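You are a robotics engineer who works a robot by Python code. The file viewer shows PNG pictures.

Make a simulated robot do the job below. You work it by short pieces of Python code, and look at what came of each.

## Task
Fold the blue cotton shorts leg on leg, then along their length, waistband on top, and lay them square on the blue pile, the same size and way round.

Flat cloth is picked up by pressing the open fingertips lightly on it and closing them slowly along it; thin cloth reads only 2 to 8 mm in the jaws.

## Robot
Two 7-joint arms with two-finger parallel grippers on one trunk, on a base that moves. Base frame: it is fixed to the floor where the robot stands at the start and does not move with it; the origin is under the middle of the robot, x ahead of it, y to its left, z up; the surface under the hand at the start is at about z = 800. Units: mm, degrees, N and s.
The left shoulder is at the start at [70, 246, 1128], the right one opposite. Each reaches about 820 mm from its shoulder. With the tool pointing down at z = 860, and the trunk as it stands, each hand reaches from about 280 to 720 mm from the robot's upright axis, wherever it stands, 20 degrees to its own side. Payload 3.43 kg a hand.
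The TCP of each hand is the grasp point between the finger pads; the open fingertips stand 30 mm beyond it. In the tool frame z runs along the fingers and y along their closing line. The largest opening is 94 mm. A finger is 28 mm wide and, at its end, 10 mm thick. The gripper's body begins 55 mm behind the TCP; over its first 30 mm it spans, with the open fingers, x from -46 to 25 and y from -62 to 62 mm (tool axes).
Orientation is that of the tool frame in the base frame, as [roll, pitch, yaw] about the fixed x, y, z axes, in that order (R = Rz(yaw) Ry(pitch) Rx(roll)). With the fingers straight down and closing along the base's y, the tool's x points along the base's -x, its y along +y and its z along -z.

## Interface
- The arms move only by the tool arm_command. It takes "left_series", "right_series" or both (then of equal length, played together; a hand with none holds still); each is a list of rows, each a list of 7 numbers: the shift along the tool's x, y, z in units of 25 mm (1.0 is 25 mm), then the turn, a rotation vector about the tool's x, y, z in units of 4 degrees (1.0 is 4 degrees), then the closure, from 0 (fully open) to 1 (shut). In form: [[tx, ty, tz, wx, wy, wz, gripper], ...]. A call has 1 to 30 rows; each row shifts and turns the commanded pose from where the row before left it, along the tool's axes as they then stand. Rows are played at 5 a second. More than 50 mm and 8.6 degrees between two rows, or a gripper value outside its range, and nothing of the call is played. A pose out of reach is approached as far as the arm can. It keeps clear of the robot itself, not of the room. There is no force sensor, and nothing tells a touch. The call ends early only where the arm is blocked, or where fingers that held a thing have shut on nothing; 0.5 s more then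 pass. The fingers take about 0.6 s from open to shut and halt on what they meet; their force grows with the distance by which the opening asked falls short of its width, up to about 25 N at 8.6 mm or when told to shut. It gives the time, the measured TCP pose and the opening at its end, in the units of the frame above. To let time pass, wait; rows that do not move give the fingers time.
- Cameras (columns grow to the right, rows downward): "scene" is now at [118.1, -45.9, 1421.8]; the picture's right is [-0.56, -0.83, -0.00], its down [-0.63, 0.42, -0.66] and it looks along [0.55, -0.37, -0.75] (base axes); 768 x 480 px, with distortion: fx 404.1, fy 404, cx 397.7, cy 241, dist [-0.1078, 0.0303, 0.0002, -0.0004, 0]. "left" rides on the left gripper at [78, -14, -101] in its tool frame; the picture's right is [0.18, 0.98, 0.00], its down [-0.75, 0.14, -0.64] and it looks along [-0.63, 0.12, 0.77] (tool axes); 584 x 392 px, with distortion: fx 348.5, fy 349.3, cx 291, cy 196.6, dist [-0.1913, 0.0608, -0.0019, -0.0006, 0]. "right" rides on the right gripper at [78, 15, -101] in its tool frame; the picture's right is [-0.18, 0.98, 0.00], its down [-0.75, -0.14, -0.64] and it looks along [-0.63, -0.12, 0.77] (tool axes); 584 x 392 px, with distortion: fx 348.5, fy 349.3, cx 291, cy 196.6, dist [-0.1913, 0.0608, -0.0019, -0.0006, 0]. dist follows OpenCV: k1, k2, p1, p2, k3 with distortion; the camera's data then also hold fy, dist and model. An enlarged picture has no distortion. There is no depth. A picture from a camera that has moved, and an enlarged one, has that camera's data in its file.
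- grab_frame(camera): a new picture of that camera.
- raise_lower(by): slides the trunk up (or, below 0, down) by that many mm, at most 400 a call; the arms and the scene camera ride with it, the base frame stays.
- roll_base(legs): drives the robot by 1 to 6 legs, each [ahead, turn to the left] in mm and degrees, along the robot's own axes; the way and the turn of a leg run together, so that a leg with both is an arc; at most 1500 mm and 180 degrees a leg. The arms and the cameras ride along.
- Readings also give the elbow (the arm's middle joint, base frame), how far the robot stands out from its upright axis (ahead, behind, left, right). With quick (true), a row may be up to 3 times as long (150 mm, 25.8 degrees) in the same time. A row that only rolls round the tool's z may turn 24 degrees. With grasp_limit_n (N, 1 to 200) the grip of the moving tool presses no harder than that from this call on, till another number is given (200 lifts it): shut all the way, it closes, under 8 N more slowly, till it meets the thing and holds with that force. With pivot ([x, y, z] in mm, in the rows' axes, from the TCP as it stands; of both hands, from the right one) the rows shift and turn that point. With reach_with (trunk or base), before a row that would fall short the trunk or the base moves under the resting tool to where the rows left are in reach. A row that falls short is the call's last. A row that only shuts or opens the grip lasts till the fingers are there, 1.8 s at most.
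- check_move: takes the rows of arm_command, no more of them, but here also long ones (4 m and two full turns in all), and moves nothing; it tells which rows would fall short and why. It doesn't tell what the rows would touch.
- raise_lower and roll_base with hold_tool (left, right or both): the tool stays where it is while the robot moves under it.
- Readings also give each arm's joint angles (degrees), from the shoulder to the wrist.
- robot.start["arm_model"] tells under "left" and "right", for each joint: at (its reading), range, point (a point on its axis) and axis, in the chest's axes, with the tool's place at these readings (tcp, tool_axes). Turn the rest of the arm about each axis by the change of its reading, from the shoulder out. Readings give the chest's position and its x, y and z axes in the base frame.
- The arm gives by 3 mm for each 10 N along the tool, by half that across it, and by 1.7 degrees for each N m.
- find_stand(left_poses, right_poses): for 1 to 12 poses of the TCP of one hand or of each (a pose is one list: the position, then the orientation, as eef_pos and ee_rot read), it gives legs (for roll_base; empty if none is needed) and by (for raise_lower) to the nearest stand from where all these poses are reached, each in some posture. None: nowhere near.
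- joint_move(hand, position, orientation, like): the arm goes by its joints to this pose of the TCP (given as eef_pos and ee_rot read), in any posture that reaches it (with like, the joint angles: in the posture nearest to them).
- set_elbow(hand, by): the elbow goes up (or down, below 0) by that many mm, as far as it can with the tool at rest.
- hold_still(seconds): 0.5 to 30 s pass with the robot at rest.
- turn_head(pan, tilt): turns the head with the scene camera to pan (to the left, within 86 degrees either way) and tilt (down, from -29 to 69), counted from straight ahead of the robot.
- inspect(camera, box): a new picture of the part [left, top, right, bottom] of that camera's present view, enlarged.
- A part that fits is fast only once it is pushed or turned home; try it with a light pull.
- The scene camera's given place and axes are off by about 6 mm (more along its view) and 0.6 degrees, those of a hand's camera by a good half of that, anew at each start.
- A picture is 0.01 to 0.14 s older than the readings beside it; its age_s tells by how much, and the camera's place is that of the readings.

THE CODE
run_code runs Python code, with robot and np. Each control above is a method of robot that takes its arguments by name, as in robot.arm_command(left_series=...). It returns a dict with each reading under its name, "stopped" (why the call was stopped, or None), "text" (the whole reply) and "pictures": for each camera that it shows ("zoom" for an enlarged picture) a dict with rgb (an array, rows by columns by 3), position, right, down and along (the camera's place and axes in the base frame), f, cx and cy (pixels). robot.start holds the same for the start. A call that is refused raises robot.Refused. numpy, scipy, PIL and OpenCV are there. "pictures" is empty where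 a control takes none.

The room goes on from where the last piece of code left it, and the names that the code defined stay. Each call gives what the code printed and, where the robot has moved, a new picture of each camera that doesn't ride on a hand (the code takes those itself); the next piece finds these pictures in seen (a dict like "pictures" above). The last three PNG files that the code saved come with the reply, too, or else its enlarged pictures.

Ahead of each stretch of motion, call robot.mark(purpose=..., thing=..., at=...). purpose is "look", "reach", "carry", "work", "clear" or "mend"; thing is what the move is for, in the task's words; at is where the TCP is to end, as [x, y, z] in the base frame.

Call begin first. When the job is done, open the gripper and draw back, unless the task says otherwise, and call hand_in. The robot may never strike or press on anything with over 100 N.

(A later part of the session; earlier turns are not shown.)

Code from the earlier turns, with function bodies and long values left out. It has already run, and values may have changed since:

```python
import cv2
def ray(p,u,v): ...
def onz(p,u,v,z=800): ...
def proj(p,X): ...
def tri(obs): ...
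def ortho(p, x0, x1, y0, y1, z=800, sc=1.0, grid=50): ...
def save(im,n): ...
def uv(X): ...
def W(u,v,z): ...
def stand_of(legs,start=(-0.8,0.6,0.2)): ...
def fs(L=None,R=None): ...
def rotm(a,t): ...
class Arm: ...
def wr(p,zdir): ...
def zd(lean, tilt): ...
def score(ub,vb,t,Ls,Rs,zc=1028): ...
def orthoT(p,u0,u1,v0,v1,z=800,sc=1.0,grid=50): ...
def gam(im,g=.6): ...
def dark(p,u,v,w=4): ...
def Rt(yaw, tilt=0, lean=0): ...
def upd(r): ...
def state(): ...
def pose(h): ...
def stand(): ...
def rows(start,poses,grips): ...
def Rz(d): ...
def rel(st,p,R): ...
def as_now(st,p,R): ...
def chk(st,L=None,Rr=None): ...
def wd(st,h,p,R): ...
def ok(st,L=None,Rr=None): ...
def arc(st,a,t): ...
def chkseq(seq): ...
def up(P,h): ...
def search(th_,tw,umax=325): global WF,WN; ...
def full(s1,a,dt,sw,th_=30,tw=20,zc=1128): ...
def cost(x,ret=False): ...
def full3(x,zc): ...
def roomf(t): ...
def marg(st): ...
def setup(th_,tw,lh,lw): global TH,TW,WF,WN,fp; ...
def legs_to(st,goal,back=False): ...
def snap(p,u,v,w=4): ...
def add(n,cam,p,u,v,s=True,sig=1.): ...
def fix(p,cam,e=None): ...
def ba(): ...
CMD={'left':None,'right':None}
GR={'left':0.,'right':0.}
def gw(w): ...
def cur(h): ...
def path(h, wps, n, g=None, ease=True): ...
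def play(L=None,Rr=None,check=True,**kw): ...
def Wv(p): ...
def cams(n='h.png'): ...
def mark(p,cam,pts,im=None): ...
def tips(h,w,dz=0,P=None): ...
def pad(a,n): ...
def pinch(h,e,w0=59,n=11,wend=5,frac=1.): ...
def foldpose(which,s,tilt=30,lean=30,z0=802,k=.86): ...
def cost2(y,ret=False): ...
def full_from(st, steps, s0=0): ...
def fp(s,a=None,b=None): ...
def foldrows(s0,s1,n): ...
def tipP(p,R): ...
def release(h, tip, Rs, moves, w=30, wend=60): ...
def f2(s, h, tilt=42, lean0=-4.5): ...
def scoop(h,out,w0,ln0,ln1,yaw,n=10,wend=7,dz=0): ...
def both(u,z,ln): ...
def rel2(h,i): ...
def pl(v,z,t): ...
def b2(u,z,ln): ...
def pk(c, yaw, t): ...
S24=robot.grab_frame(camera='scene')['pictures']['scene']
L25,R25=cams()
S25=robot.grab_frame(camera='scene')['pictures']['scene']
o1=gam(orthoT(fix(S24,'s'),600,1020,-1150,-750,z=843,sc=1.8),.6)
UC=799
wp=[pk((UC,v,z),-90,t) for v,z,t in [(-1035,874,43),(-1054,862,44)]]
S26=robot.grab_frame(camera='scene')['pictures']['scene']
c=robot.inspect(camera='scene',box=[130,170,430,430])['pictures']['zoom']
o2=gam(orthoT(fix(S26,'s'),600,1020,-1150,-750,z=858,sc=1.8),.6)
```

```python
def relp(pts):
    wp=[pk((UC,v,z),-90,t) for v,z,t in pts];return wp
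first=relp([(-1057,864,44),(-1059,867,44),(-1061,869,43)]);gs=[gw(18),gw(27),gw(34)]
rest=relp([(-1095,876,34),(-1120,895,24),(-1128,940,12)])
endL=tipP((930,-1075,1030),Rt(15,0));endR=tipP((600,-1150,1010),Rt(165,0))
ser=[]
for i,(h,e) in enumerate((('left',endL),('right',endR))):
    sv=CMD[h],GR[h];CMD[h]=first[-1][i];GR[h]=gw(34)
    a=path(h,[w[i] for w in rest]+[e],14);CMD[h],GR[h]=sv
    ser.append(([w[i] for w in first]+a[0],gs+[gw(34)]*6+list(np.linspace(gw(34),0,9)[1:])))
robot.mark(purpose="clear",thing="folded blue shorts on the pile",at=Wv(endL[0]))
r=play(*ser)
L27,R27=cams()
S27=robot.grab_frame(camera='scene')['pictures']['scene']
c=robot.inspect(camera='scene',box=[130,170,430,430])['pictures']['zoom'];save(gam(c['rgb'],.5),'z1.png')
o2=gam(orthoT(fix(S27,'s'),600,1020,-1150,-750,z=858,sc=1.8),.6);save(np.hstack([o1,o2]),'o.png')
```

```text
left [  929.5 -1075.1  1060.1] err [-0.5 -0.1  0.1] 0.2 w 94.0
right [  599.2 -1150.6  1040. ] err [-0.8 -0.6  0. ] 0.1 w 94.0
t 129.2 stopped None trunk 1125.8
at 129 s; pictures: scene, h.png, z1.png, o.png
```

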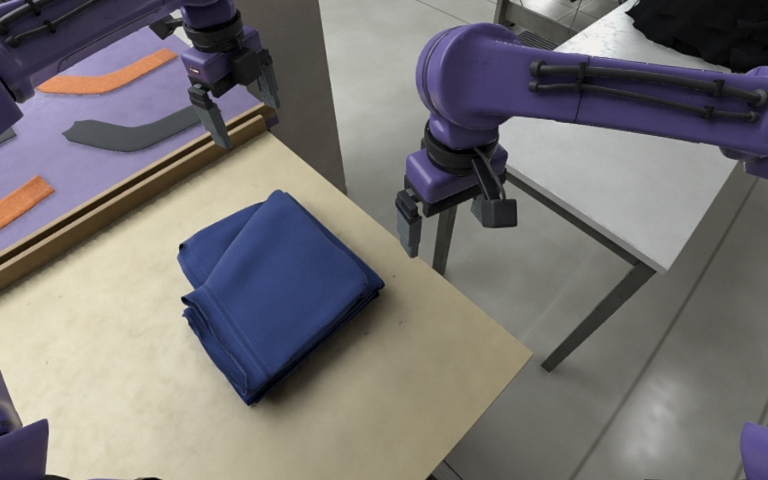

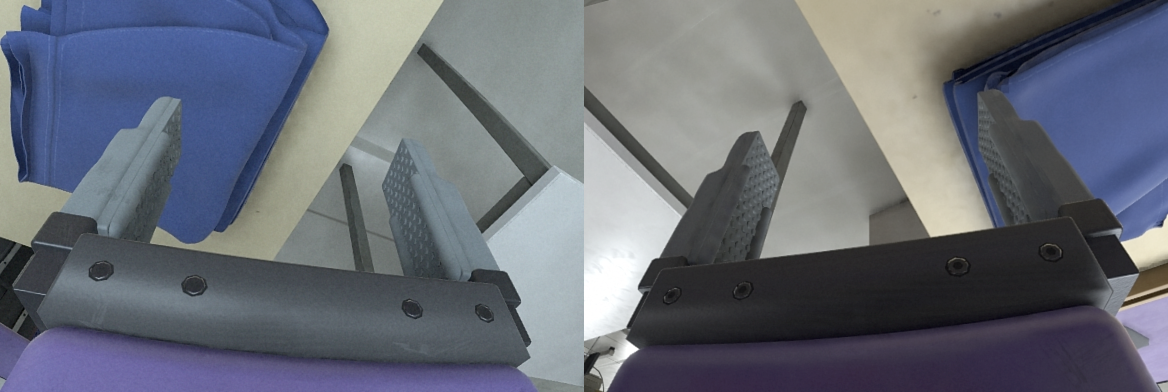

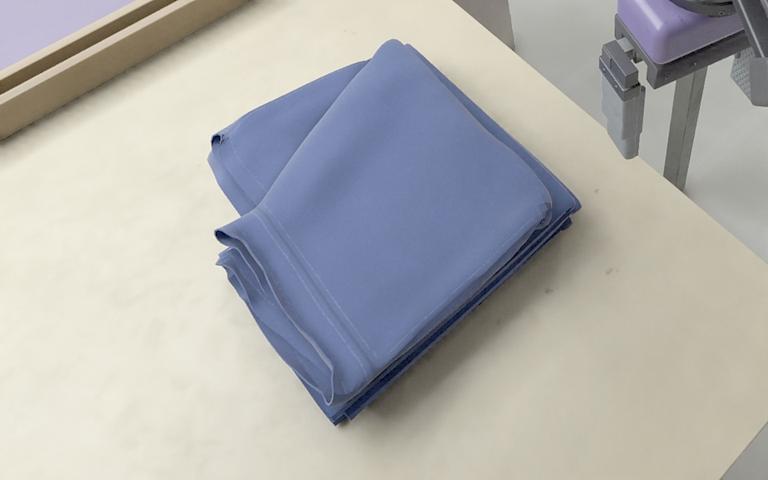

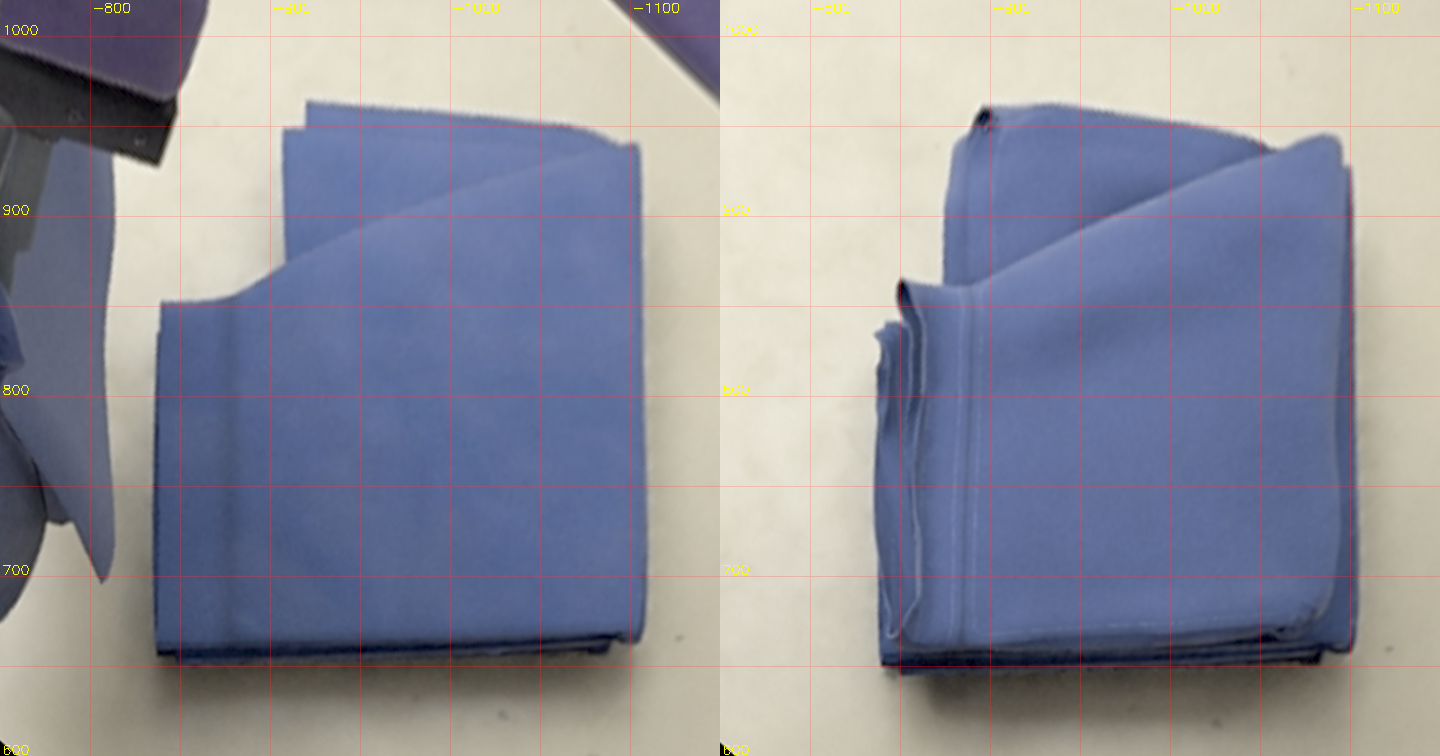

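```python
c=robot.inspect(camera='scene',box=[160,215,270,335])['pictures']['zoom'];d=robot.inspect(camera='scene',box=[225,265,395,415])['pictures']['zoom']
save(gam(c['rgb'],.5),'z1.png');save(gam(d['rgb'],.45),'z2.png')
a=robot.inspect(camera='left',box=[0,0,180,130])['pictures']['zoom'];b=robot.inspect(camera='right',box=[340,0,584,150])['pictures']['zoom']
save(np.hstack([gam(a['rgb'],.55),gam(b['rgb'],.5)]),'h.png')
for n,o in (('fold far',[(fix(S27,'s'),277,190),(fix(L27,'l'),304,42)]),('waist top outer',[(fix(S27,'s'),181,297),(fix(L27,'l'),8,33)]),('waist near',[(fix(S27,'s'),246,392),(fix(L27,'l'),19,180)])):
    X,e=tri(o);print(n,uv(X),e)
```

```text
fold far [  935.5 -1085.2   866. ] [np.float64(2.5), np.float64(2.5)]
waist top outer [ 848.7 -850.6  880.6] [np.float64(2.1), np.float64(2.1)]
waist near [ 664.4 -846.   867.1] [np.float64(2.6), np.float64(2.6)]
at 129 s; pictures: z1.png, z2.png, h.png
```

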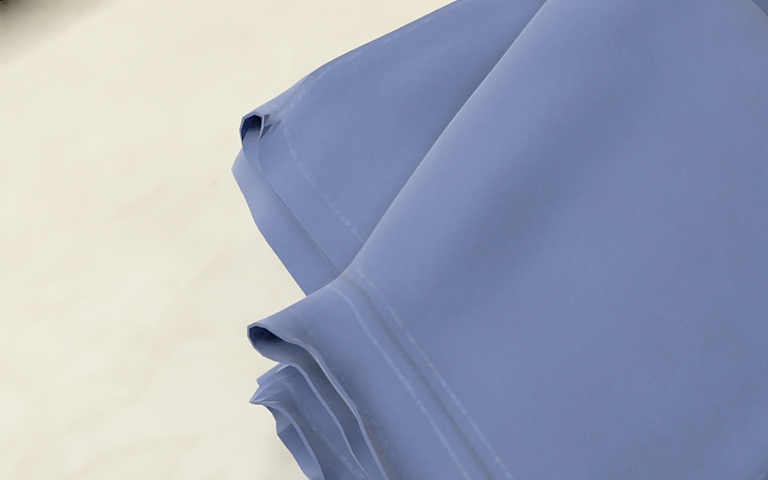

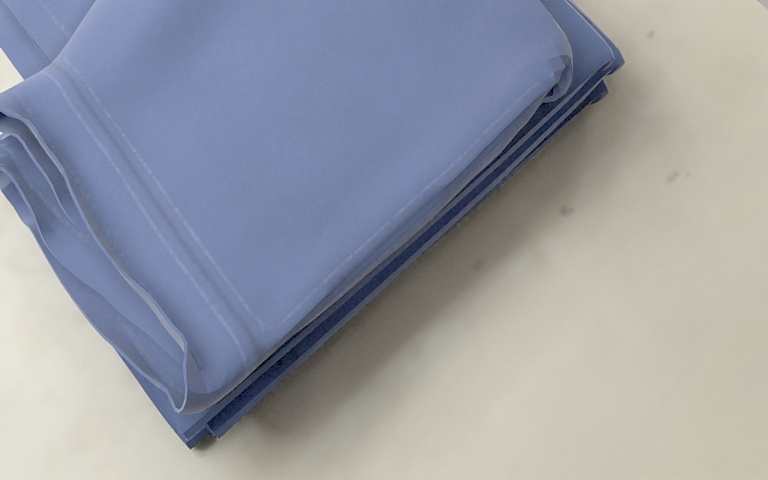

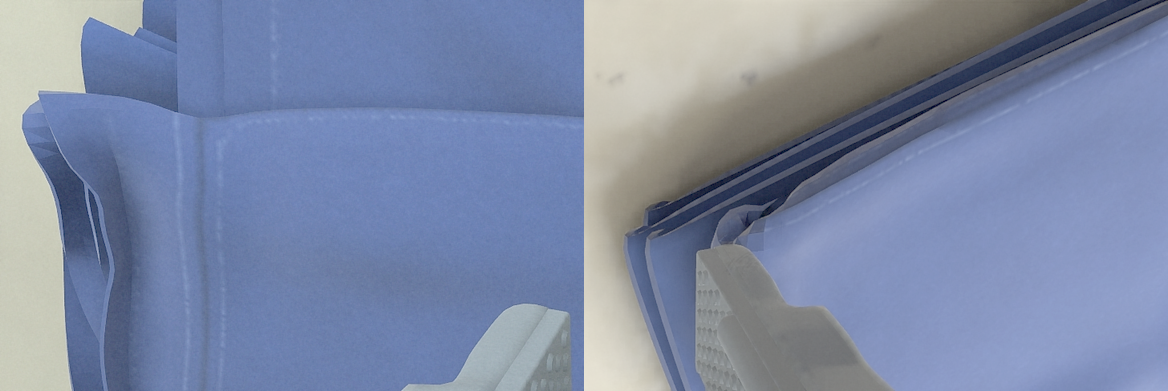

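```python
Zs=robot.inspect(camera='scene',box=[160,175,400,415])['pictures']['zoom'];Zs['_B']=np.stack([S27['right'],S27['down'],S27['along']],1)
o2=gam(orthoT(fix(Zs,'s'),620,1000,-1140,-800,z=860,sc=2.4),.5);save(o2,'o.png')
c=robot.inspect(camera='scene',box=[165,228,215,298])['pictures']['zoom'];d=robot.inspect(camera='scene',box=[235,335,315,410])['pictures']['zoom']
h_=min(c['rgb'].shape[0],d['rgb'].shape[0]);save(np.hstack([gam(c['rgb'],.45)[:h_],gam(d['rgb'],.4)[:h_]]),'z1.png')
def box(p,z):
    im=orthoT(fix(p,'s'),620,1000,-1140,-825,z=z,sc=2,grid=0).astype(int);m=((im[...,2]-im[...,0])>25)&(im[...,1]>im[...,0])
    m=cv2.morphologyEx(m.astype(np.uint8),cv2.MORPH_OPEN,np.ones((5,5)));n,l,s,_=cv2.connectedComponentsWithStats(m);k=1+s[1:,4].argmax();yy,xx=np.nonzero(l==k)
    return 'u',1000-yy.max()/2,1000-yy.min()/2,'v',-825-xx.max()/2,-825-xx.min()/2
print('pile before',box(S24,840));print('with shorts',box(S27,850))
```

```text
pile before ('u', np.float64(663.5), np.float64(965.5), 'v', np.float64(-1109.0), np.float64(-836.0))
with shorts ('u', np.float64(658.5), np.float64(969.0), 'v', np.float64(-1105.5), np.float64(-835.0))
at 129 s; pictures: o.png, z1.png
```

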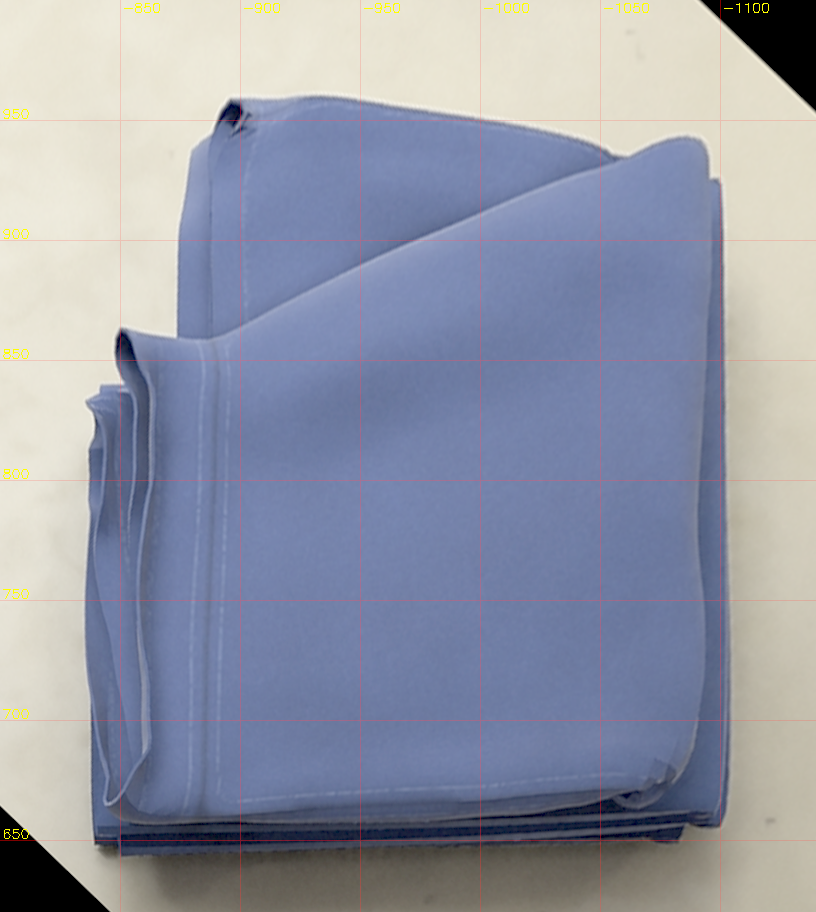

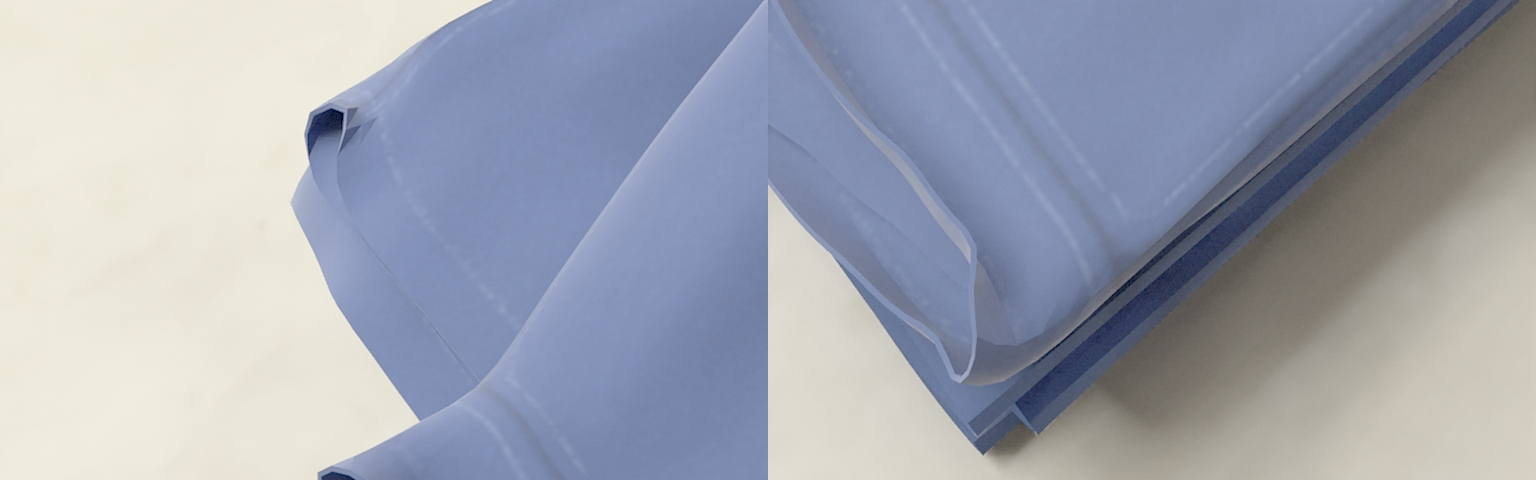

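Request:
hand_in()

```text
Handed in.
```

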